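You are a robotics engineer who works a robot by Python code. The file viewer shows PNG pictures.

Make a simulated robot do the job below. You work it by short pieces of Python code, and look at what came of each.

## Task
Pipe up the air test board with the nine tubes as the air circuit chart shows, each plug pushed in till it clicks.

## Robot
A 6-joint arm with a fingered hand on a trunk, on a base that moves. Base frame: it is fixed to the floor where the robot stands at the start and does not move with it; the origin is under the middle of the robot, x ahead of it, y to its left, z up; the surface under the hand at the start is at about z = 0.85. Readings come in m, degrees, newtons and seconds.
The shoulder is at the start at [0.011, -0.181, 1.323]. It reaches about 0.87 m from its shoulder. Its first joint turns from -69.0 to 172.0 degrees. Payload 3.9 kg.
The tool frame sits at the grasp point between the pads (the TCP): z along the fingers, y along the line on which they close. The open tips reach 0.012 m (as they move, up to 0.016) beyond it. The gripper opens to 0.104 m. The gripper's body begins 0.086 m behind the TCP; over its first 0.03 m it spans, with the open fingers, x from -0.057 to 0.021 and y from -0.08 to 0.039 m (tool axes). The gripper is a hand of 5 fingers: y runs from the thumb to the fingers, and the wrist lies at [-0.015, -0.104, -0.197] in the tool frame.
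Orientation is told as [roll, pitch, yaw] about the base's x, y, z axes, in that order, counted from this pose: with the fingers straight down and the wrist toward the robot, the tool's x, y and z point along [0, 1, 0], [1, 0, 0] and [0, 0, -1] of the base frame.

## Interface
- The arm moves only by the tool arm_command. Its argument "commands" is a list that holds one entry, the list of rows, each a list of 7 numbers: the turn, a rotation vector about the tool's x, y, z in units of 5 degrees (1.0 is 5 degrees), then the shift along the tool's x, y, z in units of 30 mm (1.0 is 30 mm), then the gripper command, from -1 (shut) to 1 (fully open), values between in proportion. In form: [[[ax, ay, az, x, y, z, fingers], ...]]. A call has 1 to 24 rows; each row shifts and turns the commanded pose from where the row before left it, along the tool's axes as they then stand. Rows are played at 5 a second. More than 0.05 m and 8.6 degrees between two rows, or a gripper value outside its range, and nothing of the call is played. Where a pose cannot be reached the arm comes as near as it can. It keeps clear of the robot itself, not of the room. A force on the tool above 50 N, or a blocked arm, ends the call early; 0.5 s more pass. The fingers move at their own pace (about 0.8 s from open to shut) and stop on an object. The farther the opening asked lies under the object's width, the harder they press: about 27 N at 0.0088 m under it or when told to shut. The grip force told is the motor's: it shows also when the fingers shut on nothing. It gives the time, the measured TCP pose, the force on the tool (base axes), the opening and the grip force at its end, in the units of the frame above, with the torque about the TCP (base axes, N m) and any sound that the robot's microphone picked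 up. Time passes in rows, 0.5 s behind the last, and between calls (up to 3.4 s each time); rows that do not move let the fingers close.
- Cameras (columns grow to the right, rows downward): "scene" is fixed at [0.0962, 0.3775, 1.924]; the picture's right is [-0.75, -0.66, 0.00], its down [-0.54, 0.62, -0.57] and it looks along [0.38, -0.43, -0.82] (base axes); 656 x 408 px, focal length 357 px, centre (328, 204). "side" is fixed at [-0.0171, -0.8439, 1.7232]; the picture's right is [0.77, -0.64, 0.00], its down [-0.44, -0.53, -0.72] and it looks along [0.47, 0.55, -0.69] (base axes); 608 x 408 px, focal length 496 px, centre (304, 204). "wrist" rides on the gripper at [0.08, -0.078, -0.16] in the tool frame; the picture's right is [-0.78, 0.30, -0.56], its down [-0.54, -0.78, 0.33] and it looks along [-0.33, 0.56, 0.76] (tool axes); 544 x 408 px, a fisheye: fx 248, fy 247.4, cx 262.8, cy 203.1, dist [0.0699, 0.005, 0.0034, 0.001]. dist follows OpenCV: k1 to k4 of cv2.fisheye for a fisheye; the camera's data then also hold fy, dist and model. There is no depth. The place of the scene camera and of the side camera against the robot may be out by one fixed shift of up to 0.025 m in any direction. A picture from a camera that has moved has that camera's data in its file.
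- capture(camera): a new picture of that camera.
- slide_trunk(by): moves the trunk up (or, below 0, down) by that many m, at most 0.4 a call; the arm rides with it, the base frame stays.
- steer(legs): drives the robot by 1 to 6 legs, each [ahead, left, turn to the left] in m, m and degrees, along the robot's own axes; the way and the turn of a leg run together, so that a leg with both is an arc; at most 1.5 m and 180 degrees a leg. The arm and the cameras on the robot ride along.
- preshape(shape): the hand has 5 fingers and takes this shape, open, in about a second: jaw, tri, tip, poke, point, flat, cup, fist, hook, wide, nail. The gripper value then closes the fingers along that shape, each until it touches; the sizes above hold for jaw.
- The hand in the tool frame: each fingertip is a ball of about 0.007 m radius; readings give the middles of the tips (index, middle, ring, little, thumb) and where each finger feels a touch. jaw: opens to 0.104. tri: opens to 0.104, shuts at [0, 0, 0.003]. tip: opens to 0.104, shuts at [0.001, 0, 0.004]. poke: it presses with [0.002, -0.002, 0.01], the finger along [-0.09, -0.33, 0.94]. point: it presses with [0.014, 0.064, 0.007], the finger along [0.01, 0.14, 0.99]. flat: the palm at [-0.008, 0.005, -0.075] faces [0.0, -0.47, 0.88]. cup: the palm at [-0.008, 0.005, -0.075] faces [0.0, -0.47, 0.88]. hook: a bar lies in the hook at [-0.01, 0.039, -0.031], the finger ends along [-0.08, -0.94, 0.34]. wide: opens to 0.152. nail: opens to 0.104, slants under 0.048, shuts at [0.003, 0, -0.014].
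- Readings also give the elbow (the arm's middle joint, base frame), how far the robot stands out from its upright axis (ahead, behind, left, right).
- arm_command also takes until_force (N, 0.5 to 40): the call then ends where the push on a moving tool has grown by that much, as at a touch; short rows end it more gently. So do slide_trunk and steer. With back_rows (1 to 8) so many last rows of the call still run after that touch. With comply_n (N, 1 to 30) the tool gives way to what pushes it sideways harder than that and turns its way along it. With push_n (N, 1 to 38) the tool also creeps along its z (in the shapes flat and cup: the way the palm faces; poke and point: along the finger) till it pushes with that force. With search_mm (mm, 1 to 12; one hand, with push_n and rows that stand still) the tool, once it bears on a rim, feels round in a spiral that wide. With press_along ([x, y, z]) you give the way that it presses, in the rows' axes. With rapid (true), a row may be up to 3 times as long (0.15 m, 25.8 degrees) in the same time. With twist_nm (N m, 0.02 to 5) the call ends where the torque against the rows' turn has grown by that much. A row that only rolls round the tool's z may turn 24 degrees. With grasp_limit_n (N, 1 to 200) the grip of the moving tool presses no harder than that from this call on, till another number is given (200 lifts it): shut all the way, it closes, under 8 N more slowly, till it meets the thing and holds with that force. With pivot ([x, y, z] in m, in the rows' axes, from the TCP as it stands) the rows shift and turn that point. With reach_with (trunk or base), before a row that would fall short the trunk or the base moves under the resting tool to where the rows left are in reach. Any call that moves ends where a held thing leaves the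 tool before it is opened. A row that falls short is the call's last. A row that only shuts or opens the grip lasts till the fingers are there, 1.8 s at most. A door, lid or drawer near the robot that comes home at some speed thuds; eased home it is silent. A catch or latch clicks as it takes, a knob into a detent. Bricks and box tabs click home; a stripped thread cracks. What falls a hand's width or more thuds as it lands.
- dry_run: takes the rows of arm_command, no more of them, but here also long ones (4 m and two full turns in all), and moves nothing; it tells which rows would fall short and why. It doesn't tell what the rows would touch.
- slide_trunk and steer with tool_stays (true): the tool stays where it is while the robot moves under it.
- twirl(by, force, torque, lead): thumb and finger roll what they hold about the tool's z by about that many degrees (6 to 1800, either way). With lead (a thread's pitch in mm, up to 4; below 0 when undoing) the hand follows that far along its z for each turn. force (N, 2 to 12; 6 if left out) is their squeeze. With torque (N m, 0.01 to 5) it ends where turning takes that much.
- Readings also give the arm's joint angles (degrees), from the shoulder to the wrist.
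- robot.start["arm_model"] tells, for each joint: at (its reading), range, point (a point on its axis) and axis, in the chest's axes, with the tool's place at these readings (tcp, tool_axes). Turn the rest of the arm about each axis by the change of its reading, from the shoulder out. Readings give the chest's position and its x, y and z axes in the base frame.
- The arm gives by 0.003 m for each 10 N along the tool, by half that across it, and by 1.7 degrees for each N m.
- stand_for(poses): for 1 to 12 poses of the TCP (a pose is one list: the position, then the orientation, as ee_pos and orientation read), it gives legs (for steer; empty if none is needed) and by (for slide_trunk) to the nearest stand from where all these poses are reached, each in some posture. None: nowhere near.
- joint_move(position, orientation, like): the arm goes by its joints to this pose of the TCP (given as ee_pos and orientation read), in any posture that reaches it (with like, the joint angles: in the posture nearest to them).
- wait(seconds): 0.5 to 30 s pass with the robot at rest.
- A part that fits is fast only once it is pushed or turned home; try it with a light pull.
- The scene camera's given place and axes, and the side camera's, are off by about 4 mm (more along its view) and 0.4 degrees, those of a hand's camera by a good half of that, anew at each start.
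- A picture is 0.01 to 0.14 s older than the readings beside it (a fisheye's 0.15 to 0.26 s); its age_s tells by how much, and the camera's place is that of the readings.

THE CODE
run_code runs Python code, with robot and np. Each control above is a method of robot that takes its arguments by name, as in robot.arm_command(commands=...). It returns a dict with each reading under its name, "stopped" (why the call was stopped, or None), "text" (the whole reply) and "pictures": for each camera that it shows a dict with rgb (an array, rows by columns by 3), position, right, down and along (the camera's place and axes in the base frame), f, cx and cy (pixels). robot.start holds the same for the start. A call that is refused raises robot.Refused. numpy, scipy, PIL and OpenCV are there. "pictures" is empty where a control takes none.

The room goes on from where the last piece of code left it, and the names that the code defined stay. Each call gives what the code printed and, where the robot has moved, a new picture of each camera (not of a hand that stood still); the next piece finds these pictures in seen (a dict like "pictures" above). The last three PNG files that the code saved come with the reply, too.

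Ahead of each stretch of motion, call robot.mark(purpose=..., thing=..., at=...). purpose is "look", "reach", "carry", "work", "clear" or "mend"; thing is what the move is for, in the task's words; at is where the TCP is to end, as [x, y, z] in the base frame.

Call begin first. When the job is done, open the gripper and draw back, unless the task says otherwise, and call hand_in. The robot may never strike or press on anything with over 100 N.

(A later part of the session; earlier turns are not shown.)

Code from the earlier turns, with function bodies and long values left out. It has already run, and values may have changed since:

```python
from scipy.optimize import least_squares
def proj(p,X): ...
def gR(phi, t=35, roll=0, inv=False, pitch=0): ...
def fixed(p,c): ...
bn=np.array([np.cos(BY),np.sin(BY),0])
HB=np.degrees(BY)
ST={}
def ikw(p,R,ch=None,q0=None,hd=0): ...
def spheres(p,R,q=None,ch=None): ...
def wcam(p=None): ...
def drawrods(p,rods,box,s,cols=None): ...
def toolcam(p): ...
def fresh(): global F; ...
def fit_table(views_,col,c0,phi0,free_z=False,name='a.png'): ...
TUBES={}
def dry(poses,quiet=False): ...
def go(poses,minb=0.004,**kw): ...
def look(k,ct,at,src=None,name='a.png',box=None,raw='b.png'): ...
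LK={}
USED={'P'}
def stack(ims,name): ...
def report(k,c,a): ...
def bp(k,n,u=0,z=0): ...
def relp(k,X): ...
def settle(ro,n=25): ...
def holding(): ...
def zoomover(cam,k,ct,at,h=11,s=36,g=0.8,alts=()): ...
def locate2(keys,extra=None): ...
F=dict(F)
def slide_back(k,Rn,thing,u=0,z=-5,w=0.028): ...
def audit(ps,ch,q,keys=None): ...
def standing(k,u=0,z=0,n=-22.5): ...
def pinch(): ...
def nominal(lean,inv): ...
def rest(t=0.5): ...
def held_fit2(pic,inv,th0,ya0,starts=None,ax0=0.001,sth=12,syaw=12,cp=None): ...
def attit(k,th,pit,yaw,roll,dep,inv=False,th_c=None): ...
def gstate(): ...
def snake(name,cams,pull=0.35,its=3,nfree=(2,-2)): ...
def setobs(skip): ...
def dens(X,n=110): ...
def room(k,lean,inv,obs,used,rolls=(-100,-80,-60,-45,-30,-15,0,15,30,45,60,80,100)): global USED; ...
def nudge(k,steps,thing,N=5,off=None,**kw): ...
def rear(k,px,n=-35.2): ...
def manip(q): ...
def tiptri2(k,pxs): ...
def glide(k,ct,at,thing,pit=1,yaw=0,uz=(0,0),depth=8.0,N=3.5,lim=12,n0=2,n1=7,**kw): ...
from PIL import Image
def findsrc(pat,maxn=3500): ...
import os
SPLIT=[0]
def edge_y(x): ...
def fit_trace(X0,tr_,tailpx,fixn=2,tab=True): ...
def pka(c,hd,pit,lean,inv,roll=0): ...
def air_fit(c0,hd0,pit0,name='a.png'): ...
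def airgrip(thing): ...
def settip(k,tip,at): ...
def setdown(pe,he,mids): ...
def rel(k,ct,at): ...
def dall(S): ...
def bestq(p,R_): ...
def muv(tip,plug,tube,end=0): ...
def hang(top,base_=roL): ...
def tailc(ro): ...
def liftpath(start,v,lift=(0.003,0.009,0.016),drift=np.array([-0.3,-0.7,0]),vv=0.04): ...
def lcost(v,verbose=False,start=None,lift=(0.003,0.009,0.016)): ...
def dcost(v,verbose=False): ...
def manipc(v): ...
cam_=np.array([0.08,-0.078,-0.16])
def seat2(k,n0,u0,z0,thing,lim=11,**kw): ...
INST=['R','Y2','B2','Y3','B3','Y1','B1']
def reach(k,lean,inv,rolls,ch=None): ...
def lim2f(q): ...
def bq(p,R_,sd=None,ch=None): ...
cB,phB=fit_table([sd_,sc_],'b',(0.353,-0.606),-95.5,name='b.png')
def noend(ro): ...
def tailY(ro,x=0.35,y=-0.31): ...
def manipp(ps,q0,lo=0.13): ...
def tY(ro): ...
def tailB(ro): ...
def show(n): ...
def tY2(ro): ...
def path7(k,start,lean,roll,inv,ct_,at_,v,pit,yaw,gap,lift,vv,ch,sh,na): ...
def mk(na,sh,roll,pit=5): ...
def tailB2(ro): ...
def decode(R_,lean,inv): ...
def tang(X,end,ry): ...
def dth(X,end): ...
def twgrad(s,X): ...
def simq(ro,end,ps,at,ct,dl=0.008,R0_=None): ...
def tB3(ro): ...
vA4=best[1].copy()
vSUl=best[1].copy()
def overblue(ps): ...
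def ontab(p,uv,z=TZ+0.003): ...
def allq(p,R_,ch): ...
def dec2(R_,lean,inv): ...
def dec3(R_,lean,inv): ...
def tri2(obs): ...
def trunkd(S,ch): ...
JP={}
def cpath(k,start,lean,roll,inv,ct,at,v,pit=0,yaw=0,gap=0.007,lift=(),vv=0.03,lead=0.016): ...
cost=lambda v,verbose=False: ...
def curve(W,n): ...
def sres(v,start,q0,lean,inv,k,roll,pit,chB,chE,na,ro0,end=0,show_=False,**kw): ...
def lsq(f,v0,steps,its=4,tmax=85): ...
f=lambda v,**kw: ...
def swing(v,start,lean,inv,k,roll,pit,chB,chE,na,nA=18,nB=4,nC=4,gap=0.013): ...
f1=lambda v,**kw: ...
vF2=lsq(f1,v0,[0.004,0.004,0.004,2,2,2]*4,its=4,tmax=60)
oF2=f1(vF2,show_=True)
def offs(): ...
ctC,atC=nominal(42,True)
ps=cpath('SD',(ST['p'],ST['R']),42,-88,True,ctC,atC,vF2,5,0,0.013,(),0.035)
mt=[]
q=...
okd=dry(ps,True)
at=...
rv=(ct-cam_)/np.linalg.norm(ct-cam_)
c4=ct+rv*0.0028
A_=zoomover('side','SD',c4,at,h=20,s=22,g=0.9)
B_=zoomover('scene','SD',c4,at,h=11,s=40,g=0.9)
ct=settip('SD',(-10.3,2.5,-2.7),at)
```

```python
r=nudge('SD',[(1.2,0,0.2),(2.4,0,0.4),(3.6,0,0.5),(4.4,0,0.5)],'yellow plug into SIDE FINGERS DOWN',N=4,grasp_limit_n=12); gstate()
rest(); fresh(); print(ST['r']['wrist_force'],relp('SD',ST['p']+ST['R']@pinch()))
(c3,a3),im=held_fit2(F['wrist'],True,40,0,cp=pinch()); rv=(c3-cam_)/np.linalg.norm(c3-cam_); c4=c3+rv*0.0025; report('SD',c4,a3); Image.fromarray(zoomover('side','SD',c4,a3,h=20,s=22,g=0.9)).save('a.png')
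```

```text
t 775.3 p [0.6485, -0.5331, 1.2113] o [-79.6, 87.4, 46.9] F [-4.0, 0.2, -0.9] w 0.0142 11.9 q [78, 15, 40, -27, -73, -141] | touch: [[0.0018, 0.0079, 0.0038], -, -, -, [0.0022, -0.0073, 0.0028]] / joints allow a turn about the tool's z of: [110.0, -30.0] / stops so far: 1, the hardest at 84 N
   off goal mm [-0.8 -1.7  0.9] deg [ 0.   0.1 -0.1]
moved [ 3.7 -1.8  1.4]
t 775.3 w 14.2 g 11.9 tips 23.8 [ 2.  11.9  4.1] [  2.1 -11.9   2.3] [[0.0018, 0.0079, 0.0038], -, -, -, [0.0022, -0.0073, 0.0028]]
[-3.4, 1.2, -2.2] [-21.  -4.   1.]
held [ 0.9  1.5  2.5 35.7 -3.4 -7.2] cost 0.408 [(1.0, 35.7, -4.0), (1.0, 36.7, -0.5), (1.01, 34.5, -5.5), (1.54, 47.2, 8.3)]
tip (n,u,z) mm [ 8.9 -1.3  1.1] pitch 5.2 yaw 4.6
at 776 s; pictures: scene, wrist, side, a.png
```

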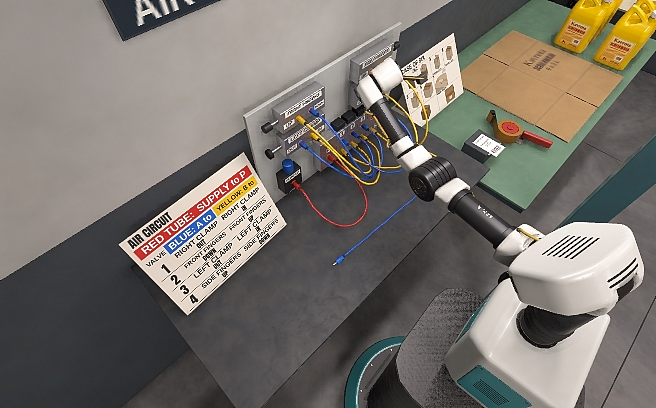

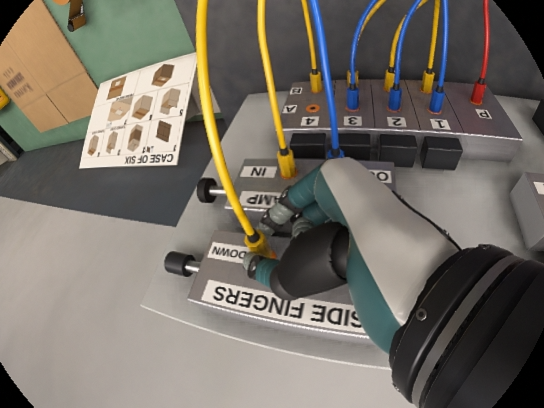

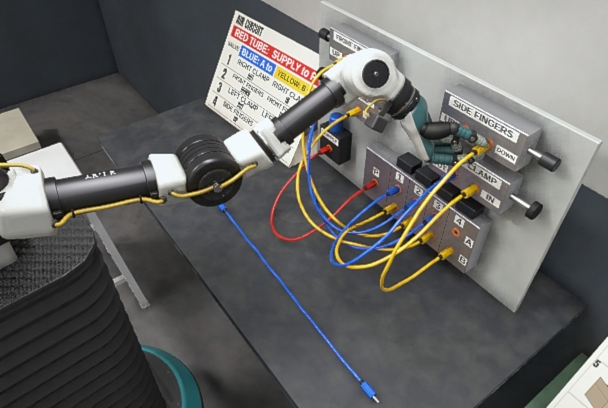

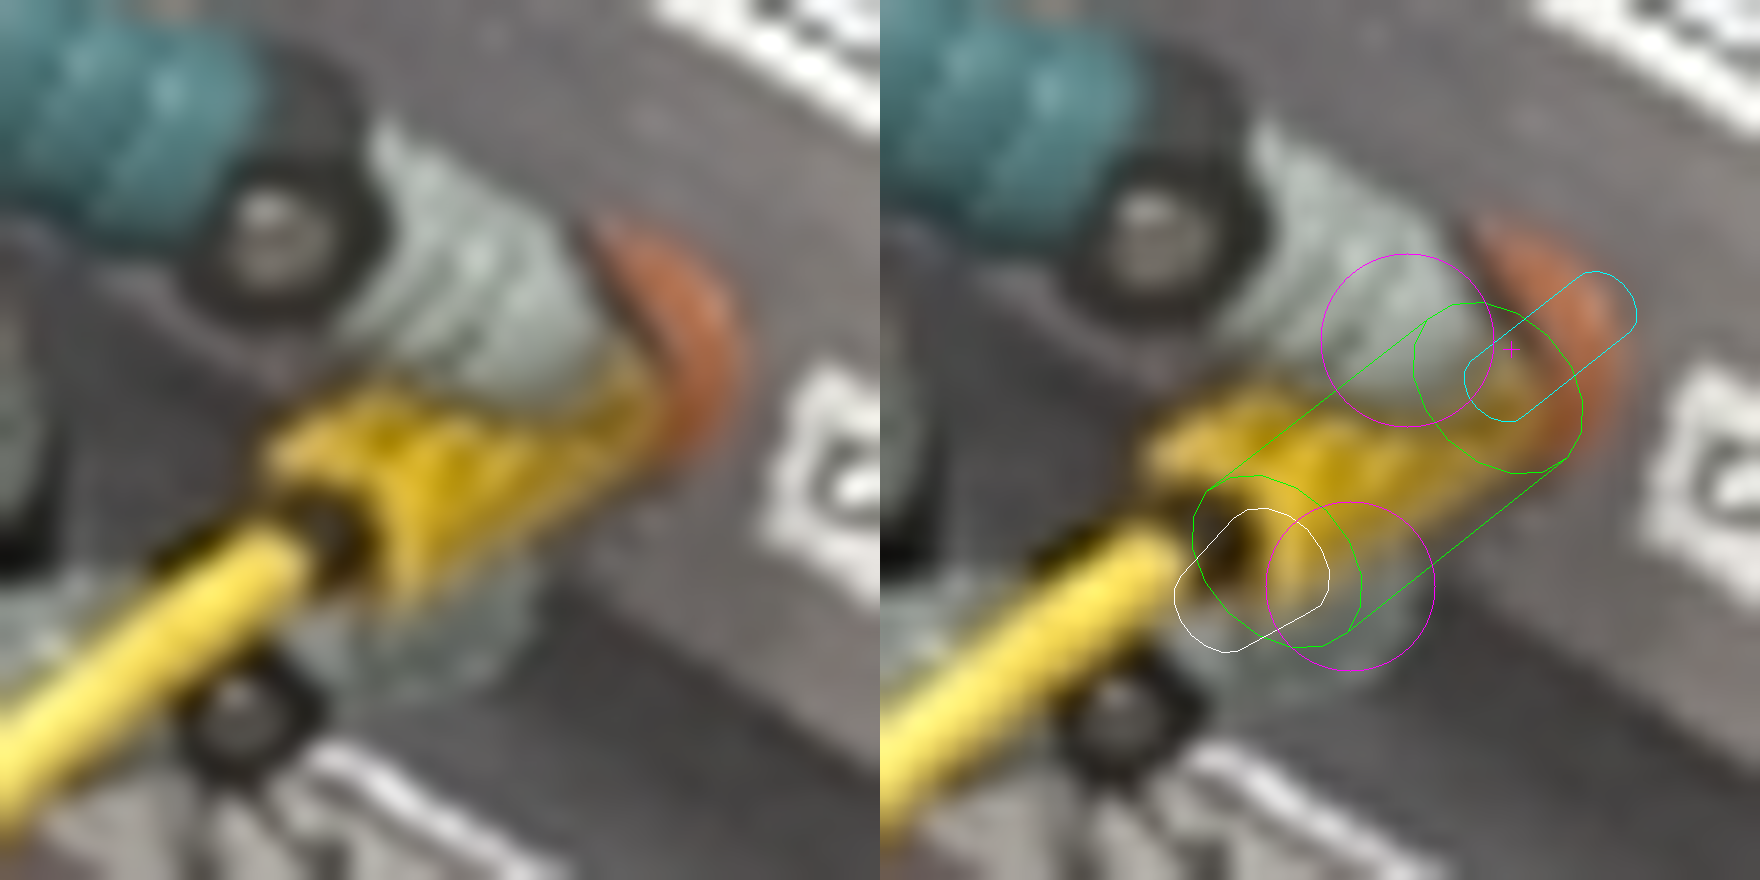

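```python
sd_=fixed(F['side'],'side'); x0,y0,s,_=LK['side']; uvS=np.array([x0+362/s,y0+550/s])
P0_=proj(sd_,bp('SD',-35))[0]; print([((proj(sd_,bp('SD',-35+a,b,c))[0]-P0_)*s).round(1) for a,b,c in ((1,0,0),(0,1,0),(0,0,1))],(P0_-[x0,y0])*s)
tc=toolcam(F['wrist']); uvW=proj(tc,c3-a3*0.0139)[0]
f=lambda v:np.r_[proj(sd_,bp('SD',*v))[0]-uvS,(proj(tc,ST['R'].T@(bp('SD',*v)-ST['p']))[0]-uvW)*0.5]
s_=least_squares(f,[-35,0,0]); print(s_.x.round(1),s_.fun.round(2)); stack([im],'b.png')
locate2(['SD','SU','A4']); s_=least_squares(f,[-35,0,0]); print(s_.x.round(1),s_.fun.round(2),relp('SD',ST['p']+ST['R']@pinch()))
```

```text
[array([ 8.7, -4.9]), array([-10.6,  -6.5]), array([  3.2, -10.6])] [332.4509 516.6455]
[-35.2  -3.3  -1.2] [-0.02  0.08  0.01  0.07]
hand [ 0.6492 -0.5315  1.2123] shift [ 0.3  1.8 -0. ] ['A4']
[-33.7  -2.4  -1.4] [ 0.11 -0.39 -0.06 -0.37] [-20.4  -2.4   1.9]
at 776 s; pictures: b.png
```

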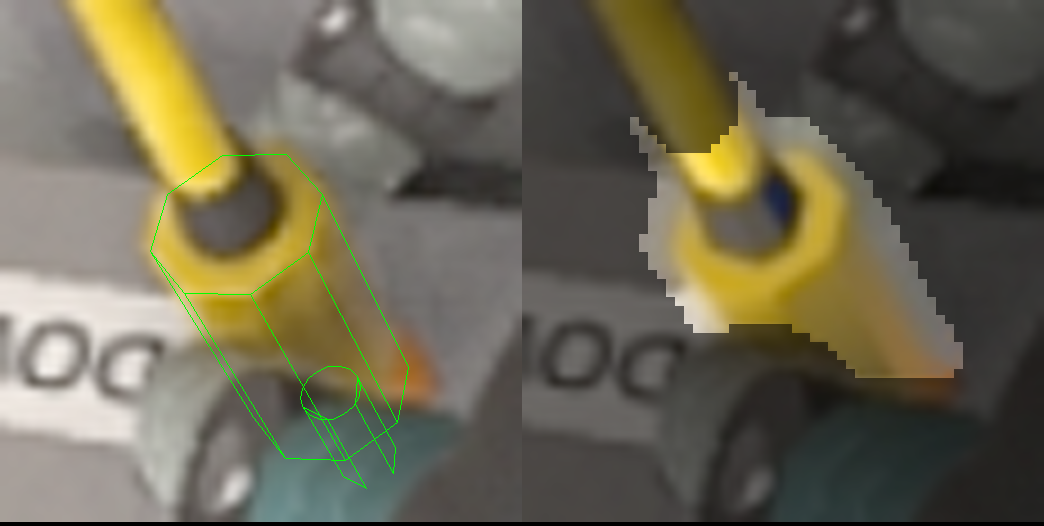

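```python
r=slide_back('SD',gR(HB,42,-88,True),'yellow plug into SIDE FINGERS DOWN',u=-1.5,z=-3,w=0.026)
rest(); fresh(); locate2(['SD','SU','A4']); look('SD',*standing('SD',-1,-2),F); gstate()
```

```text
rows 5 ikerr 0.0000 limit margin 26 maxdq 6 board 0.005 table 0.246 min j4 39 min|j6| 73 end [72, 17, 54, -23, -81, -146]
t 778.0 p [0.6235, -0.5277, 1.2081] o [-36.6, 88.6, 91.8] F [0.7, -0.3, 1.1] w 0.027 0.1 q [72, 17, 54, -24, -81, -147] | joints allow a turn about the tool's z of: [110.0, -70.0] / stops so far: 1, the hardest at 84 N
   off goal mm [-0.1  2.3 -0.5] deg [-0.6  0.2  0.1]
hand [ 0.6245 -0.5283  1.2085] shift [0.4 0.5 0.2] ['A4']
t 778.5 w 27.0 g 0.1 tips 40.9 [ 0.4 20.1  4.6] [  0.5 -20.8   3.7] None
at 779 s; pictures: scene, wrist, side, a.png
```

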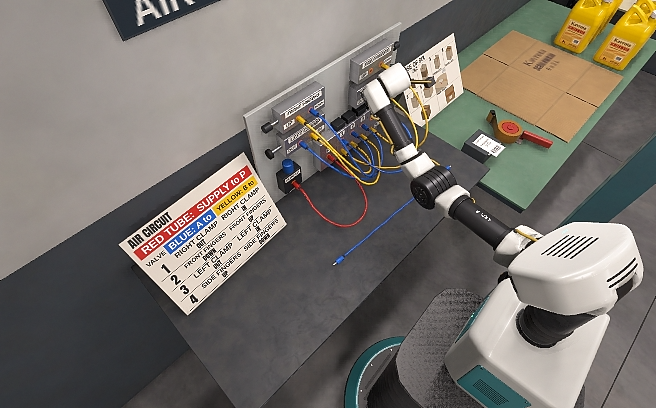

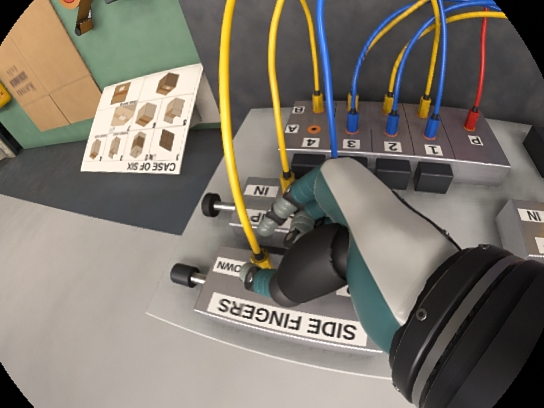

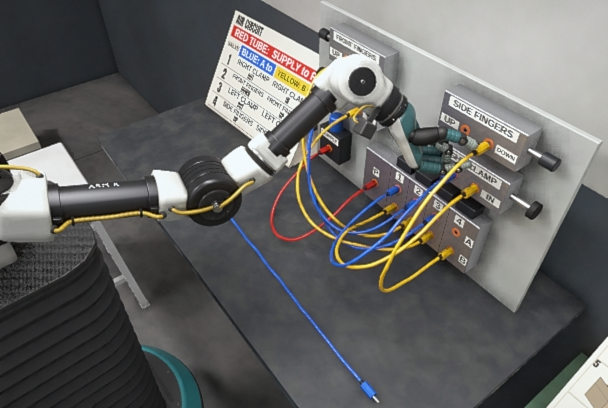

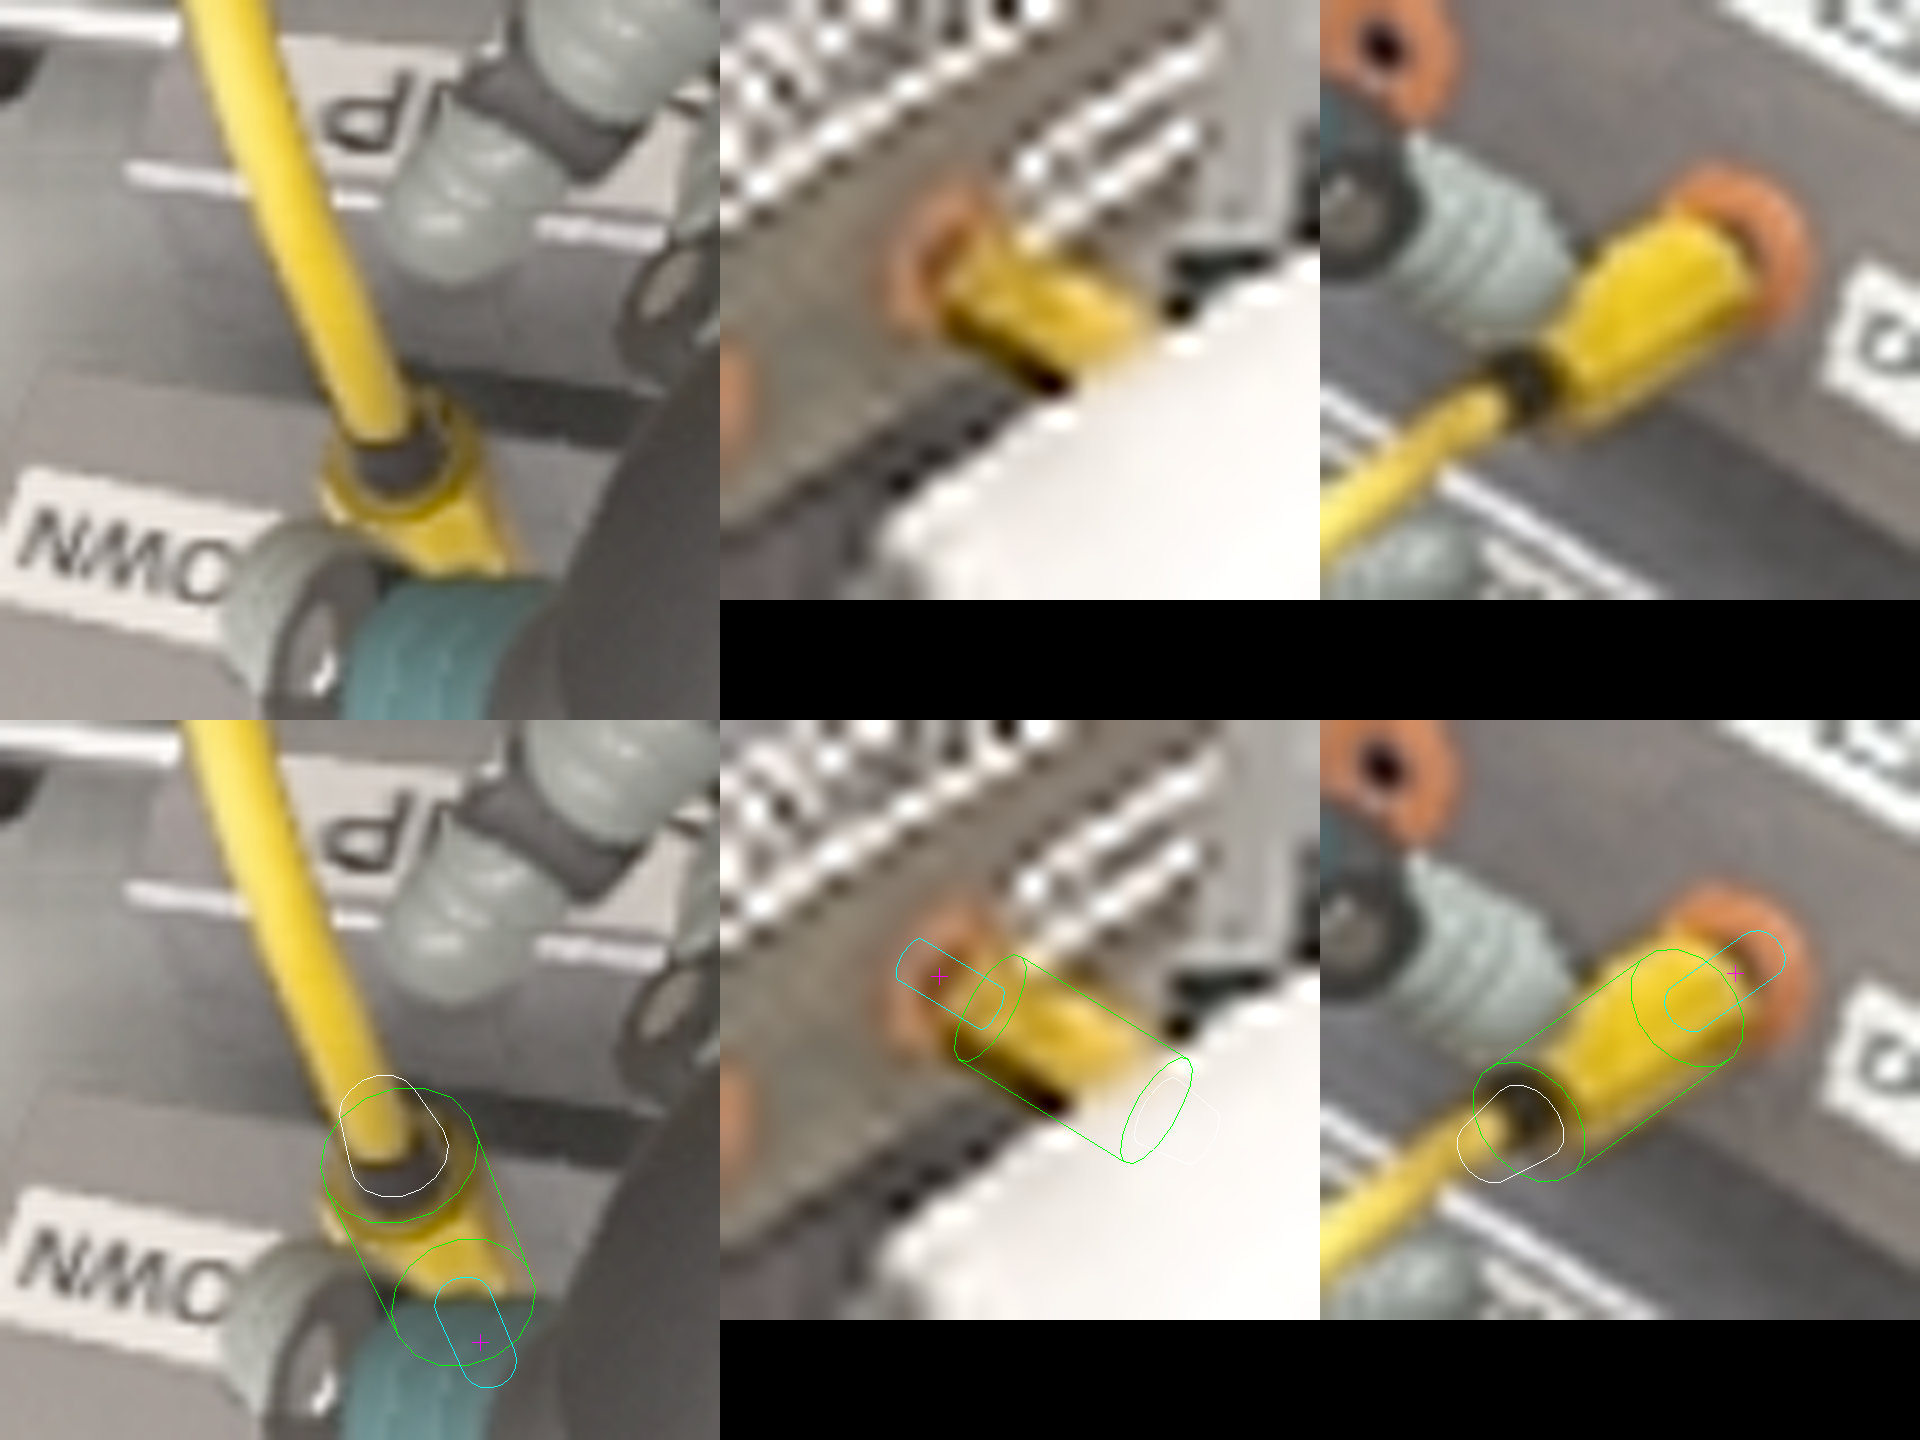

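```python
u0,z0=rear('SD',(400,453)); print(tiptri2('SD',{'wrist':(400,453),'side':(1548,388)}))
ok=seat2('SD',-34.8,u0,z0,'yellow plug in SIDE FINGERS DOWN',out=0.028,back=0.012); print(ok,sorted(USED))
```

```text
rear u,z [-1.4 -1.9]
tip [-33.7  -1.9  -2.5] res [ 0.   0.1 -0.1  0.3]
[-33.6866  -1.8914  -2.5353]
rows 3 ikerr 0.0000 limit margin 26 maxdq 1 board 0.032 table 0.247 min j4 52 min|j6| 80 end [72, 17, 52, -23, -80, -146]
t 779.6 p [0.6251, -0.5308, 1.2082] o [-40.1, 88.4, 88.2] F [-0.3, 0.2, 0.2] w 0.0065 0.0 q [72, 17, 53, -24, -80, -146] | touch: [-, -, -, -, [-0.0019, -0.0039, 0.0038]] / joints allow a turn about the tool's z of: [110.0, -80.0] / stops so far: 1, the hardest at 84 N
   off goal mm [-1.4  0.5 -1. ] deg [ 0. -0. -0.]
tips [0.0003, 0.0107, 0.0045] [0.0006, -0.0112, 0.0028] pinch [-41.5  -2.9  -1. ] touch [-, -, -, -, [-0.0019, -0.0039, 0.0038]]
t 780.3 w 2.8 g 10.7 tips 17.7 [2.6 8.  3.4] [ 1.  -9.7  3.4] [[0.001, 0.0037, 0.0047], -, -, -, [0.0004, -0.0034, 0.0038]]
rows 8 ikerr 0.0000 limit margin 26 maxdq 1 board 0.015 table 0.250 min j4 44 min|j6| 76 end [76, 16, 44, -25, -76, -145]
t 782.3 p [0.6331, -0.5334, 1.2103] o [-39.8, 88.1, 87.9] F [-16.1, 2.9, -0.6] w 0.0021 10.7 q [76, 16, 46, -25, -77, -145] | touch: [[0.0001, 0.0044, 0.0032], -, -, -, [-0.0011, -0.0039, 0.0027]] / joints allow a turn about the tool's z of: [110.0, -40.0] / heard: snap / stops so far: 1, the hardest at 84 N
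   off goal mm [-9.5 -2.7  0. ] deg [ 0.3 -0.  -0.6]
[0.0009, 0.0085, 0.0036] [0.0001, -0.0089, 0.0027] pinch [-35.2  -4.2   0.1]
t 783.2 p [0.6312, -0.5313, 1.2083] o [-45.7, 88.0, 82.5] F [2.7, -1.1, 3.4] w 0.0016 11.5 q [73, 16, 51, -24, -79, -146] | touch: [[-0.0001, 0.0042, 0.004], -, -, -, [-0.001, -0.0039, 0.0048]] / joints allow a turn about the tool's z of: [110.0, -80.0] / stops so far: 1, the hardest at 84 N
   off goal mm [10.9  0.7 -1.8] deg [ 0.1 -0.2  0.5]
pull N 2.8 [-37.2  -2.2  -1.9]
t 784.5 p [0.6195, -0.5019, 1.2122] o [-43.2, 88.1, 85.0] F [-0.5, 0.6, 0.7] w 0.0259 0.1 q [70, 14, 59, -25, -85, -146] | joints allow a turn about the tool's z of: [110.0, -60.0] / stops so far: 1, the hardest at 84 N
   off goal mm [-1.5  0.7  3. ] deg [-0.1  0.1  0. ]
True ['A1', 'A2', 'A3', 'B1', 'B2', 'B3', 'B4', 'FD', 'FU', 'LI', 'LO', 'P', 'RI', 'RO', 'S', 'SD']
at 785 s; pictures: scene, wrist, side
```

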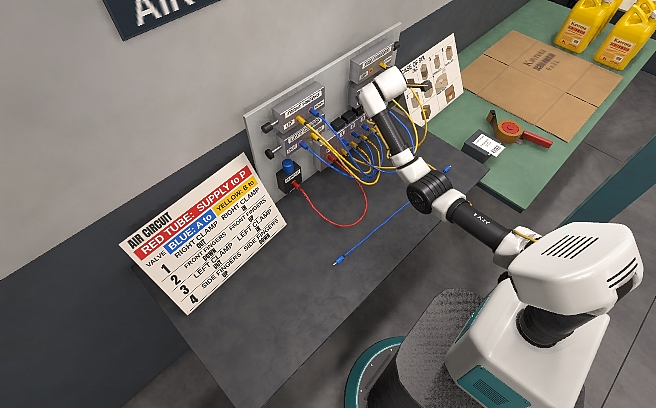

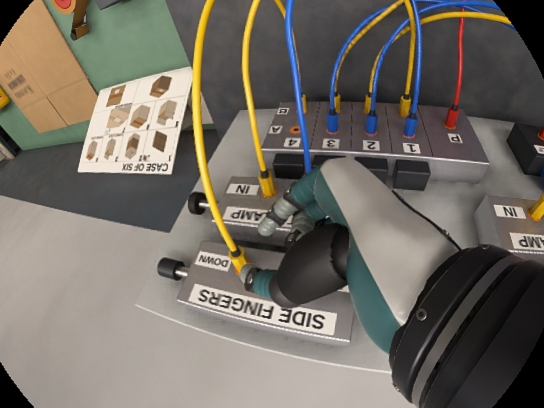

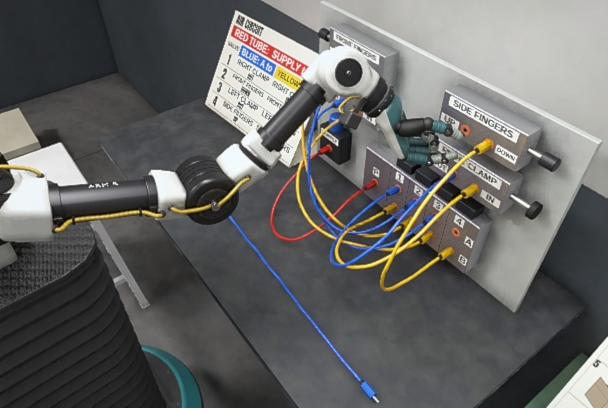

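```python
import inspect
rest(); fresh(); sc_,sd_=fixed(F['scene'],'scene'),fixed(F['side'],'side')
ro=oF2[1].copy(); ro.tw=None; ro.hold(0,bp('SD',-13.9),bn); setobs('Y4'); settle(ro); TUBES['Y4']=ro
TUBES['Y4'].X=snake('Y4',[sc_,sd_,wcam(F['wrist'])])
print(TUBES['Y4'].X.round(3)); print(TUBES['Y4'].fix.keys() if hasattr(TUBES['Y4'].fix,'keys') else TUBES['Y4'].fix)
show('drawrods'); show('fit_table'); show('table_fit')
Image.fromarray(F['scene']['rgb']).resize((1312,816),Image.LANCZOS).save('a.png'); Image.fromarray(F['side']['rgb']).resize((1216,816),Image.LANCZOS).save('b.png')
```

```text
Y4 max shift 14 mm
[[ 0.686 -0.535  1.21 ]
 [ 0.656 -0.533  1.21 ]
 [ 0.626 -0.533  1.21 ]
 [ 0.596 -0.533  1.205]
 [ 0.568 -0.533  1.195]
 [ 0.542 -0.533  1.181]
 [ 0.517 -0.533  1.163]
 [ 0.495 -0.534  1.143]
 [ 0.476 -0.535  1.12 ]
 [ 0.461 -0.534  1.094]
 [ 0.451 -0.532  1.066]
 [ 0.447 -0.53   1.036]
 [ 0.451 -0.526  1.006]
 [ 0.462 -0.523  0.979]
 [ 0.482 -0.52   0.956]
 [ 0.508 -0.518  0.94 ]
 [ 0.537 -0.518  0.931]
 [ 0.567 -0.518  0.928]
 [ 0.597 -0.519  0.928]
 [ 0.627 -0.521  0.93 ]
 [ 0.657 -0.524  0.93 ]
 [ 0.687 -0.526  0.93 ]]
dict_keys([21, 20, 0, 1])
at 785 s; pictures: scene, wrist, side, a.png, b.png
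```

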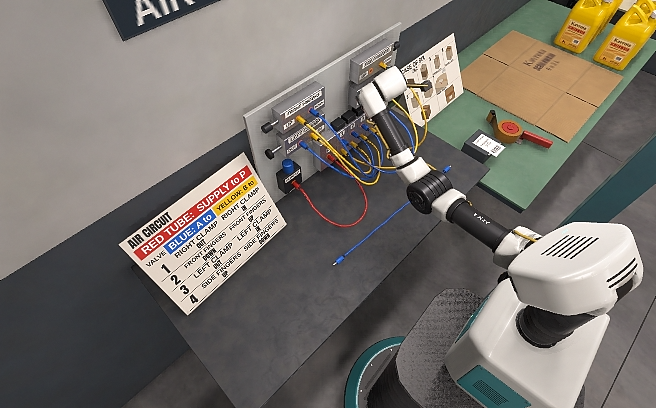

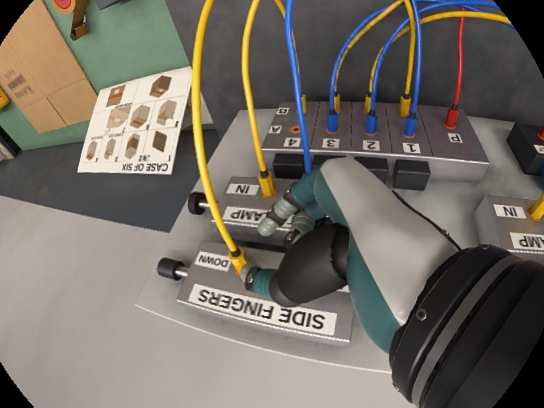

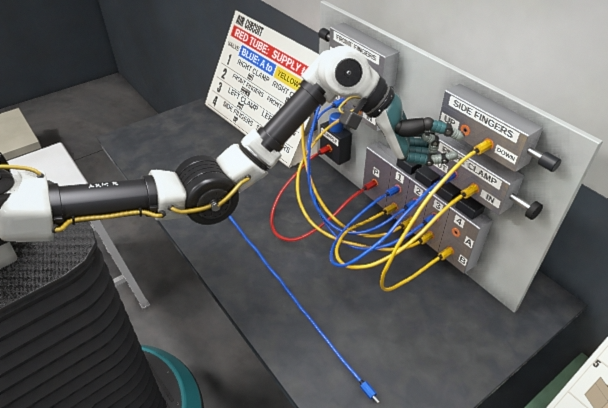

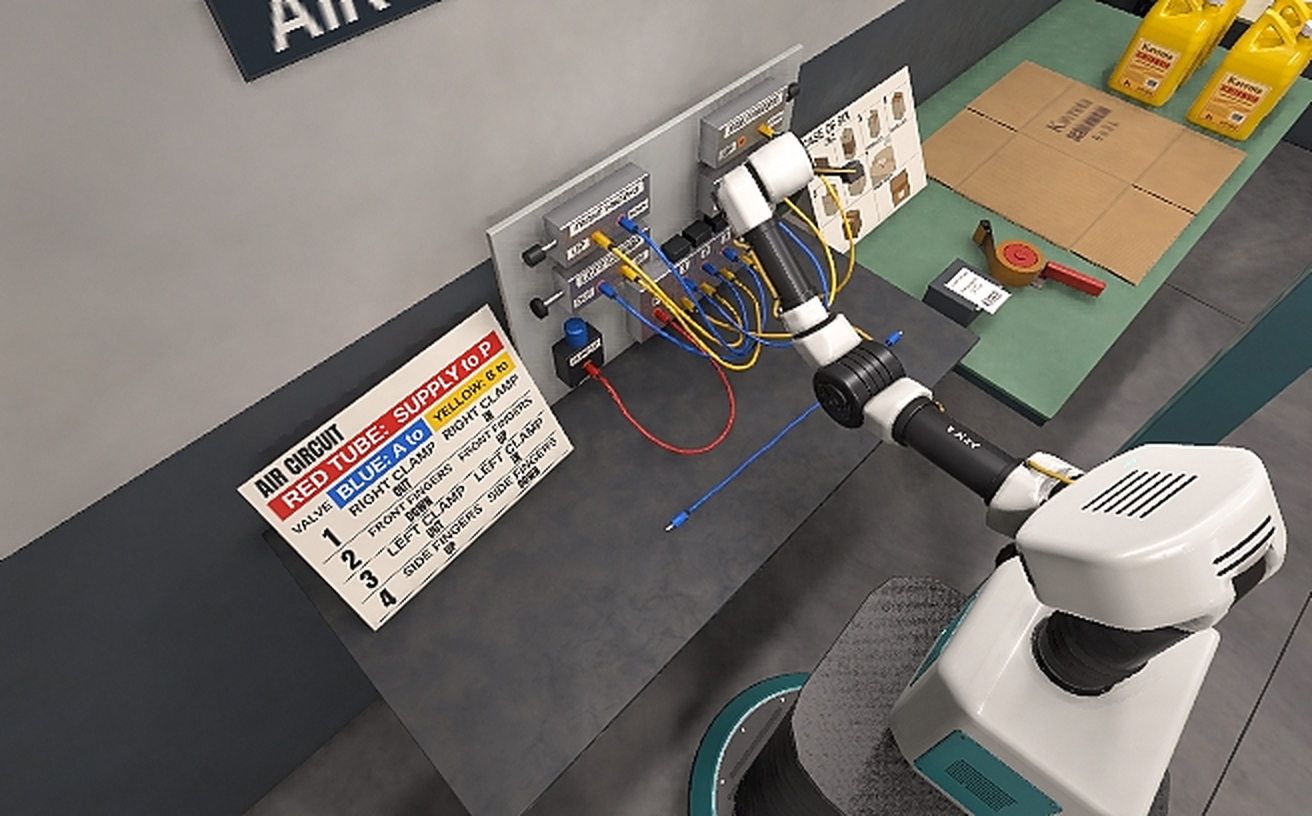

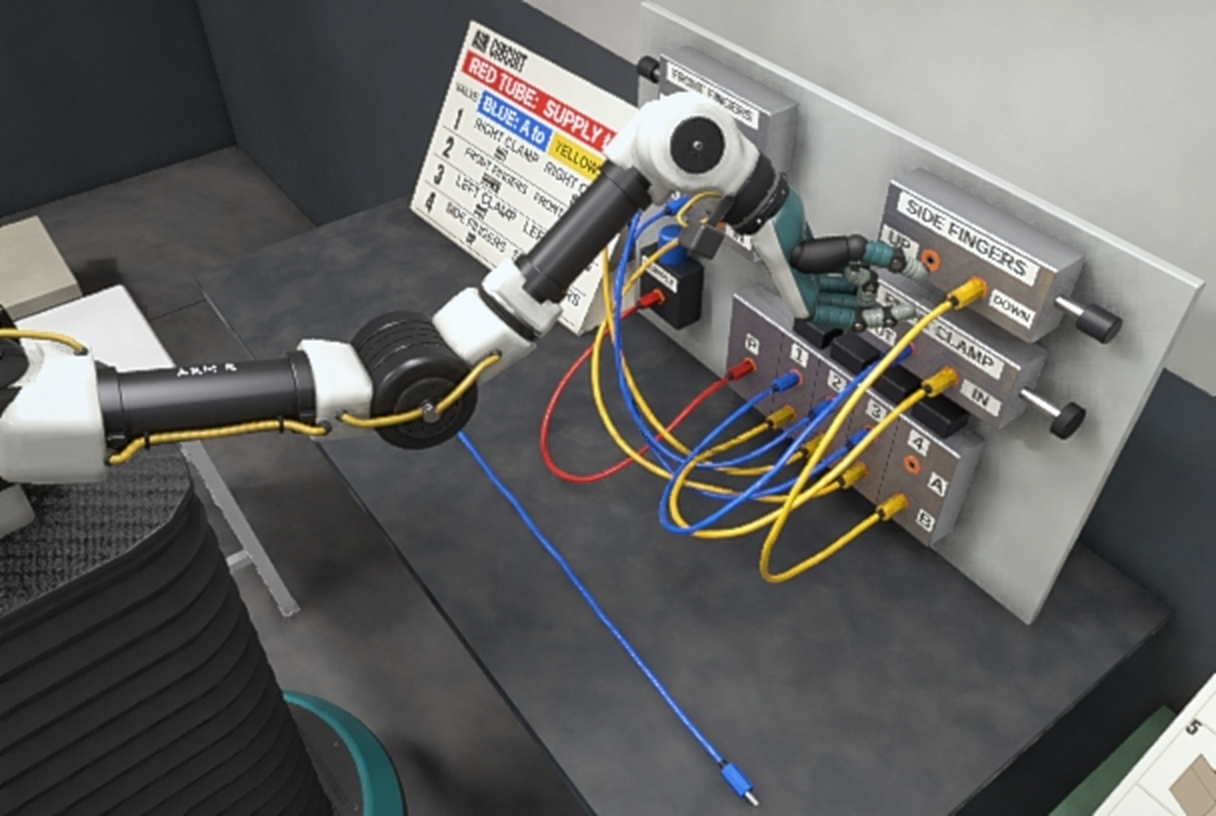

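```python
if 'Y4' not in INST: INST.append('Y4')
OBX=np.concatenate([dens(TUBES[k].X,60) for k in INST]); bl=np.array([[5.,5,5]])
cB,phB=fit_table([sd_,sc_],'b',cB,phB,name='c.png')
cT0,phT0=fit_table([sc_],'b',TUBES['B4'].X[1],np.degrees(np.arctan2(*(TUBES['B4'].X[0]-TUBES['B4'].X[1])[[1,0]])),name='x.png'); os.remove('x.png')
print(TUBES['B4'].X[[0,1,10,20,21]].round(3))
Image.fromarray(drawrods(sd_,[TUBES[k].X for k in ['Y4','Y1','B1','Y3','B3','B4']],(250,100,560,408),4)).save('a.png')
Image.fromarray(drawrods(wcam(F['wrist']),[TUBES[k].X for k in ['Y4','Y1','B1','Y3','B3']],(130,0,544,300),3)).save('b.png')
```

```text
plug [ 0.3526 -0.6062  0.8588] heading -94.4 [-0.7 -0.2  1. ]
plug [ 0.4156 -0.0383  0.8588] heading 83.2 [ 0.3  1.5 -0.6]
[[ 0.419 -0.01   0.858]
 [ 0.415 -0.04   0.858]
 [ 0.386 -0.308  0.854]
 [ 0.354 -0.607  0.858]
 [ 0.35  -0.636  0.858]]
at 785 s; pictures: c.png, a.png, b.png
```

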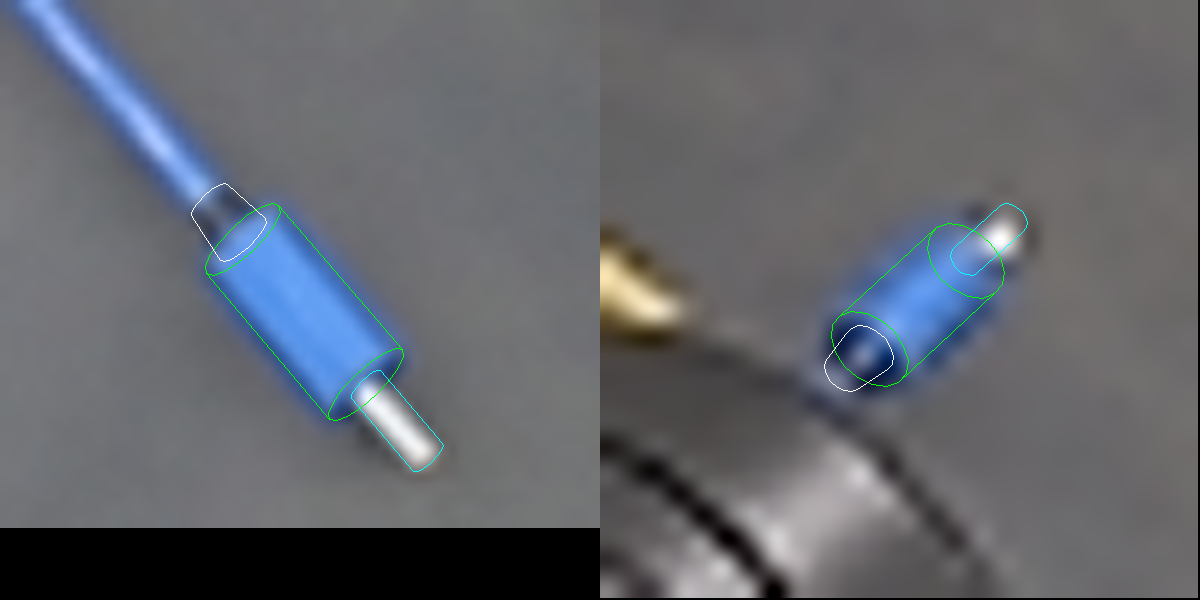

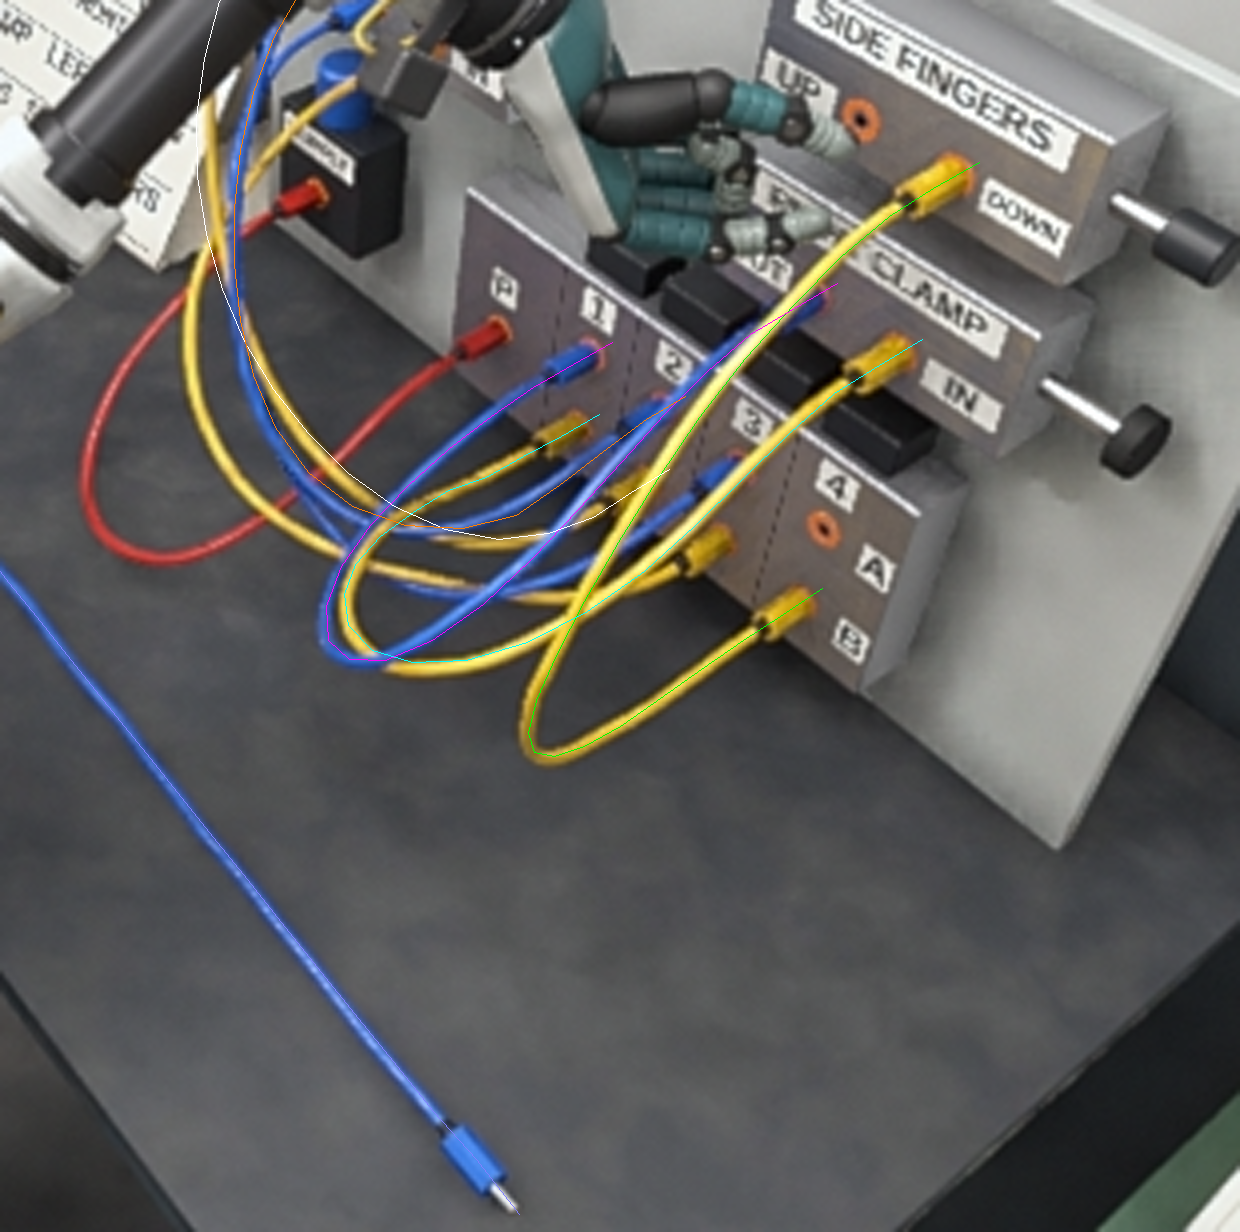

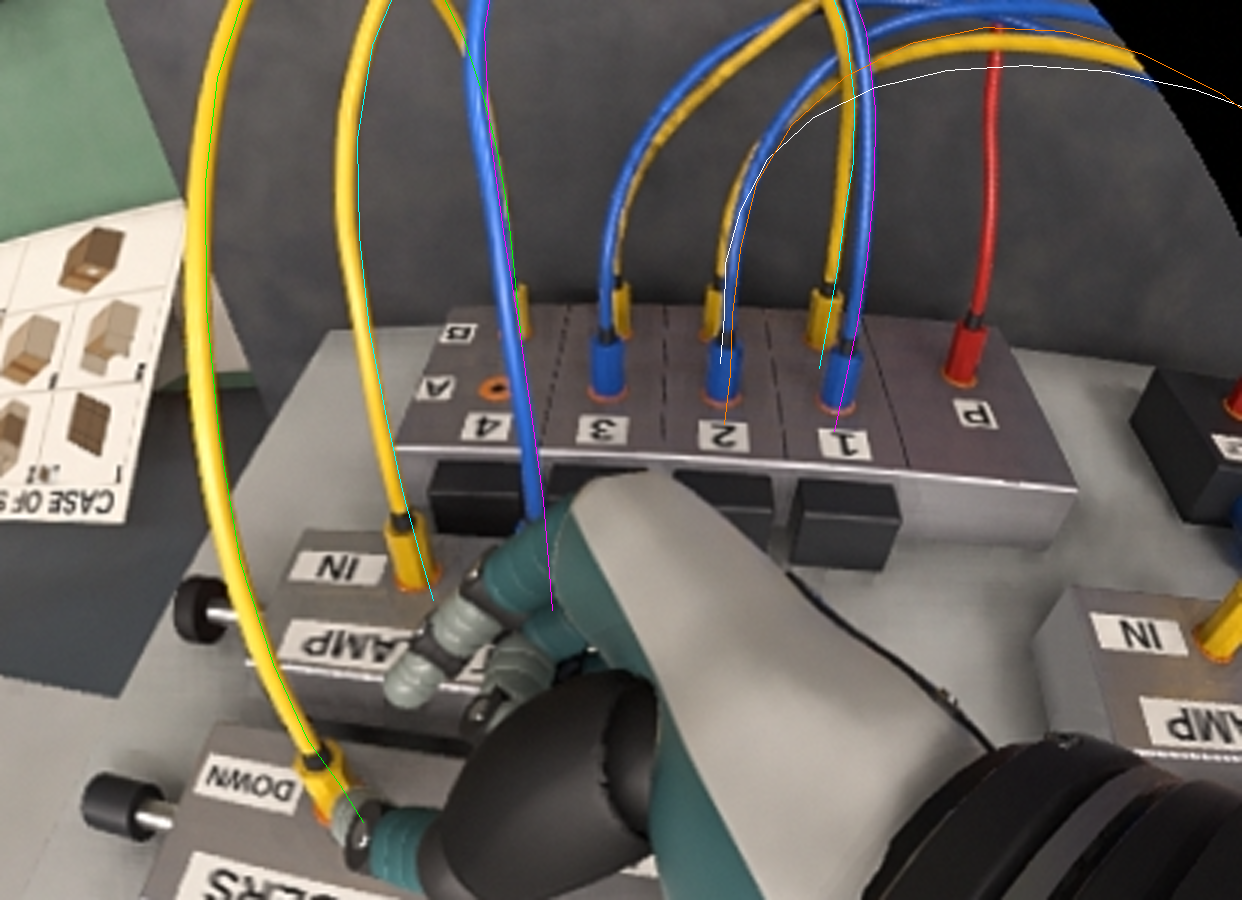

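```python
obs={k:TUBES[k].X for k in INST}
for le in (38,42,46):
    room('A4',le,True,obs,[],rolls=(0,10,15,20,25,30,40,50,60,75,90,100))
room('A4',38,False,obs,[],rolls=(0,15,30,45,60,75,90,100,110))
room('SU',38,False,obs,['A4'],rolls=(-100,-90,-80,-70,-60,-45,-30,0,30))
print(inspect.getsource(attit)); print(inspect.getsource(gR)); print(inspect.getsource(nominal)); print(vA4,vSUl)
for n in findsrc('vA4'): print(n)
```

```text
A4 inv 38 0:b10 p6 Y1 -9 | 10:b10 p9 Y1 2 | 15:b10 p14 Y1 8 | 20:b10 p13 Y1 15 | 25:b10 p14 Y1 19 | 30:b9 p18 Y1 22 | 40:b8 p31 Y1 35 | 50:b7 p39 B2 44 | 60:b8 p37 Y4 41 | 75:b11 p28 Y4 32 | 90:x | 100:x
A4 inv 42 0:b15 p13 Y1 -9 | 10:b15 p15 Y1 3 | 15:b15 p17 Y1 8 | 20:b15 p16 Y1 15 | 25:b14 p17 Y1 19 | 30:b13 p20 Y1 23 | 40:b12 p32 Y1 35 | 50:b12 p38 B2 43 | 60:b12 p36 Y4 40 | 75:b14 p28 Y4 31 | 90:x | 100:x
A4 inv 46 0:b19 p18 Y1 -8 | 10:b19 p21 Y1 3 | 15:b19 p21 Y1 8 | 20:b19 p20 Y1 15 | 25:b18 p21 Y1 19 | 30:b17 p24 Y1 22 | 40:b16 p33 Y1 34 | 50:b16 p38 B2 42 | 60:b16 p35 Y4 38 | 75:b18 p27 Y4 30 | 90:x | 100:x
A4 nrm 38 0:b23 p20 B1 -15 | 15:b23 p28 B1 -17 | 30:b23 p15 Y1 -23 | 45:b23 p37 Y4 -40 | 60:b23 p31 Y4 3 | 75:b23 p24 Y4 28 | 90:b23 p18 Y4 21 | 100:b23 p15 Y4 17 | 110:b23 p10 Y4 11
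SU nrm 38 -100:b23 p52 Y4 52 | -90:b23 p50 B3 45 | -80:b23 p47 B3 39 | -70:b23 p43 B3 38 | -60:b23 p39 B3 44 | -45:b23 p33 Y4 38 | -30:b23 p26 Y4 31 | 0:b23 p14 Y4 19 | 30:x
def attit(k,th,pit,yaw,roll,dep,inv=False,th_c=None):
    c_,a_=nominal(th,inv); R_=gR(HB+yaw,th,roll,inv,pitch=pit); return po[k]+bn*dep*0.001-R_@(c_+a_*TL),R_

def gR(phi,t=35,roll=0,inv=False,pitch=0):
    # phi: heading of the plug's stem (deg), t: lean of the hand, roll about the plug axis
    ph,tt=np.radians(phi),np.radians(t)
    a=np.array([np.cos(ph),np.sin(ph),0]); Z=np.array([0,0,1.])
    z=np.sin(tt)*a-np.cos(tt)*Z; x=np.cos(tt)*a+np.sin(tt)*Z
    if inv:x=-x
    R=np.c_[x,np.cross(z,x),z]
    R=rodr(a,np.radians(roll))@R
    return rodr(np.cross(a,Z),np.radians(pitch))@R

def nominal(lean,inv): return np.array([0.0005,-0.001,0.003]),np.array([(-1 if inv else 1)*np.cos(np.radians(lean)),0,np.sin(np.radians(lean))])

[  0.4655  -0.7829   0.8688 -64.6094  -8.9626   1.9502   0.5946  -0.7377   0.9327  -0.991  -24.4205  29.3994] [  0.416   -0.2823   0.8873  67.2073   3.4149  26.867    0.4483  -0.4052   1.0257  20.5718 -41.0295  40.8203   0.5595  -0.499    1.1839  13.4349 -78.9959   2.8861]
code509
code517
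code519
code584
at 785 s; pictures: none, as the robot has not moved
```

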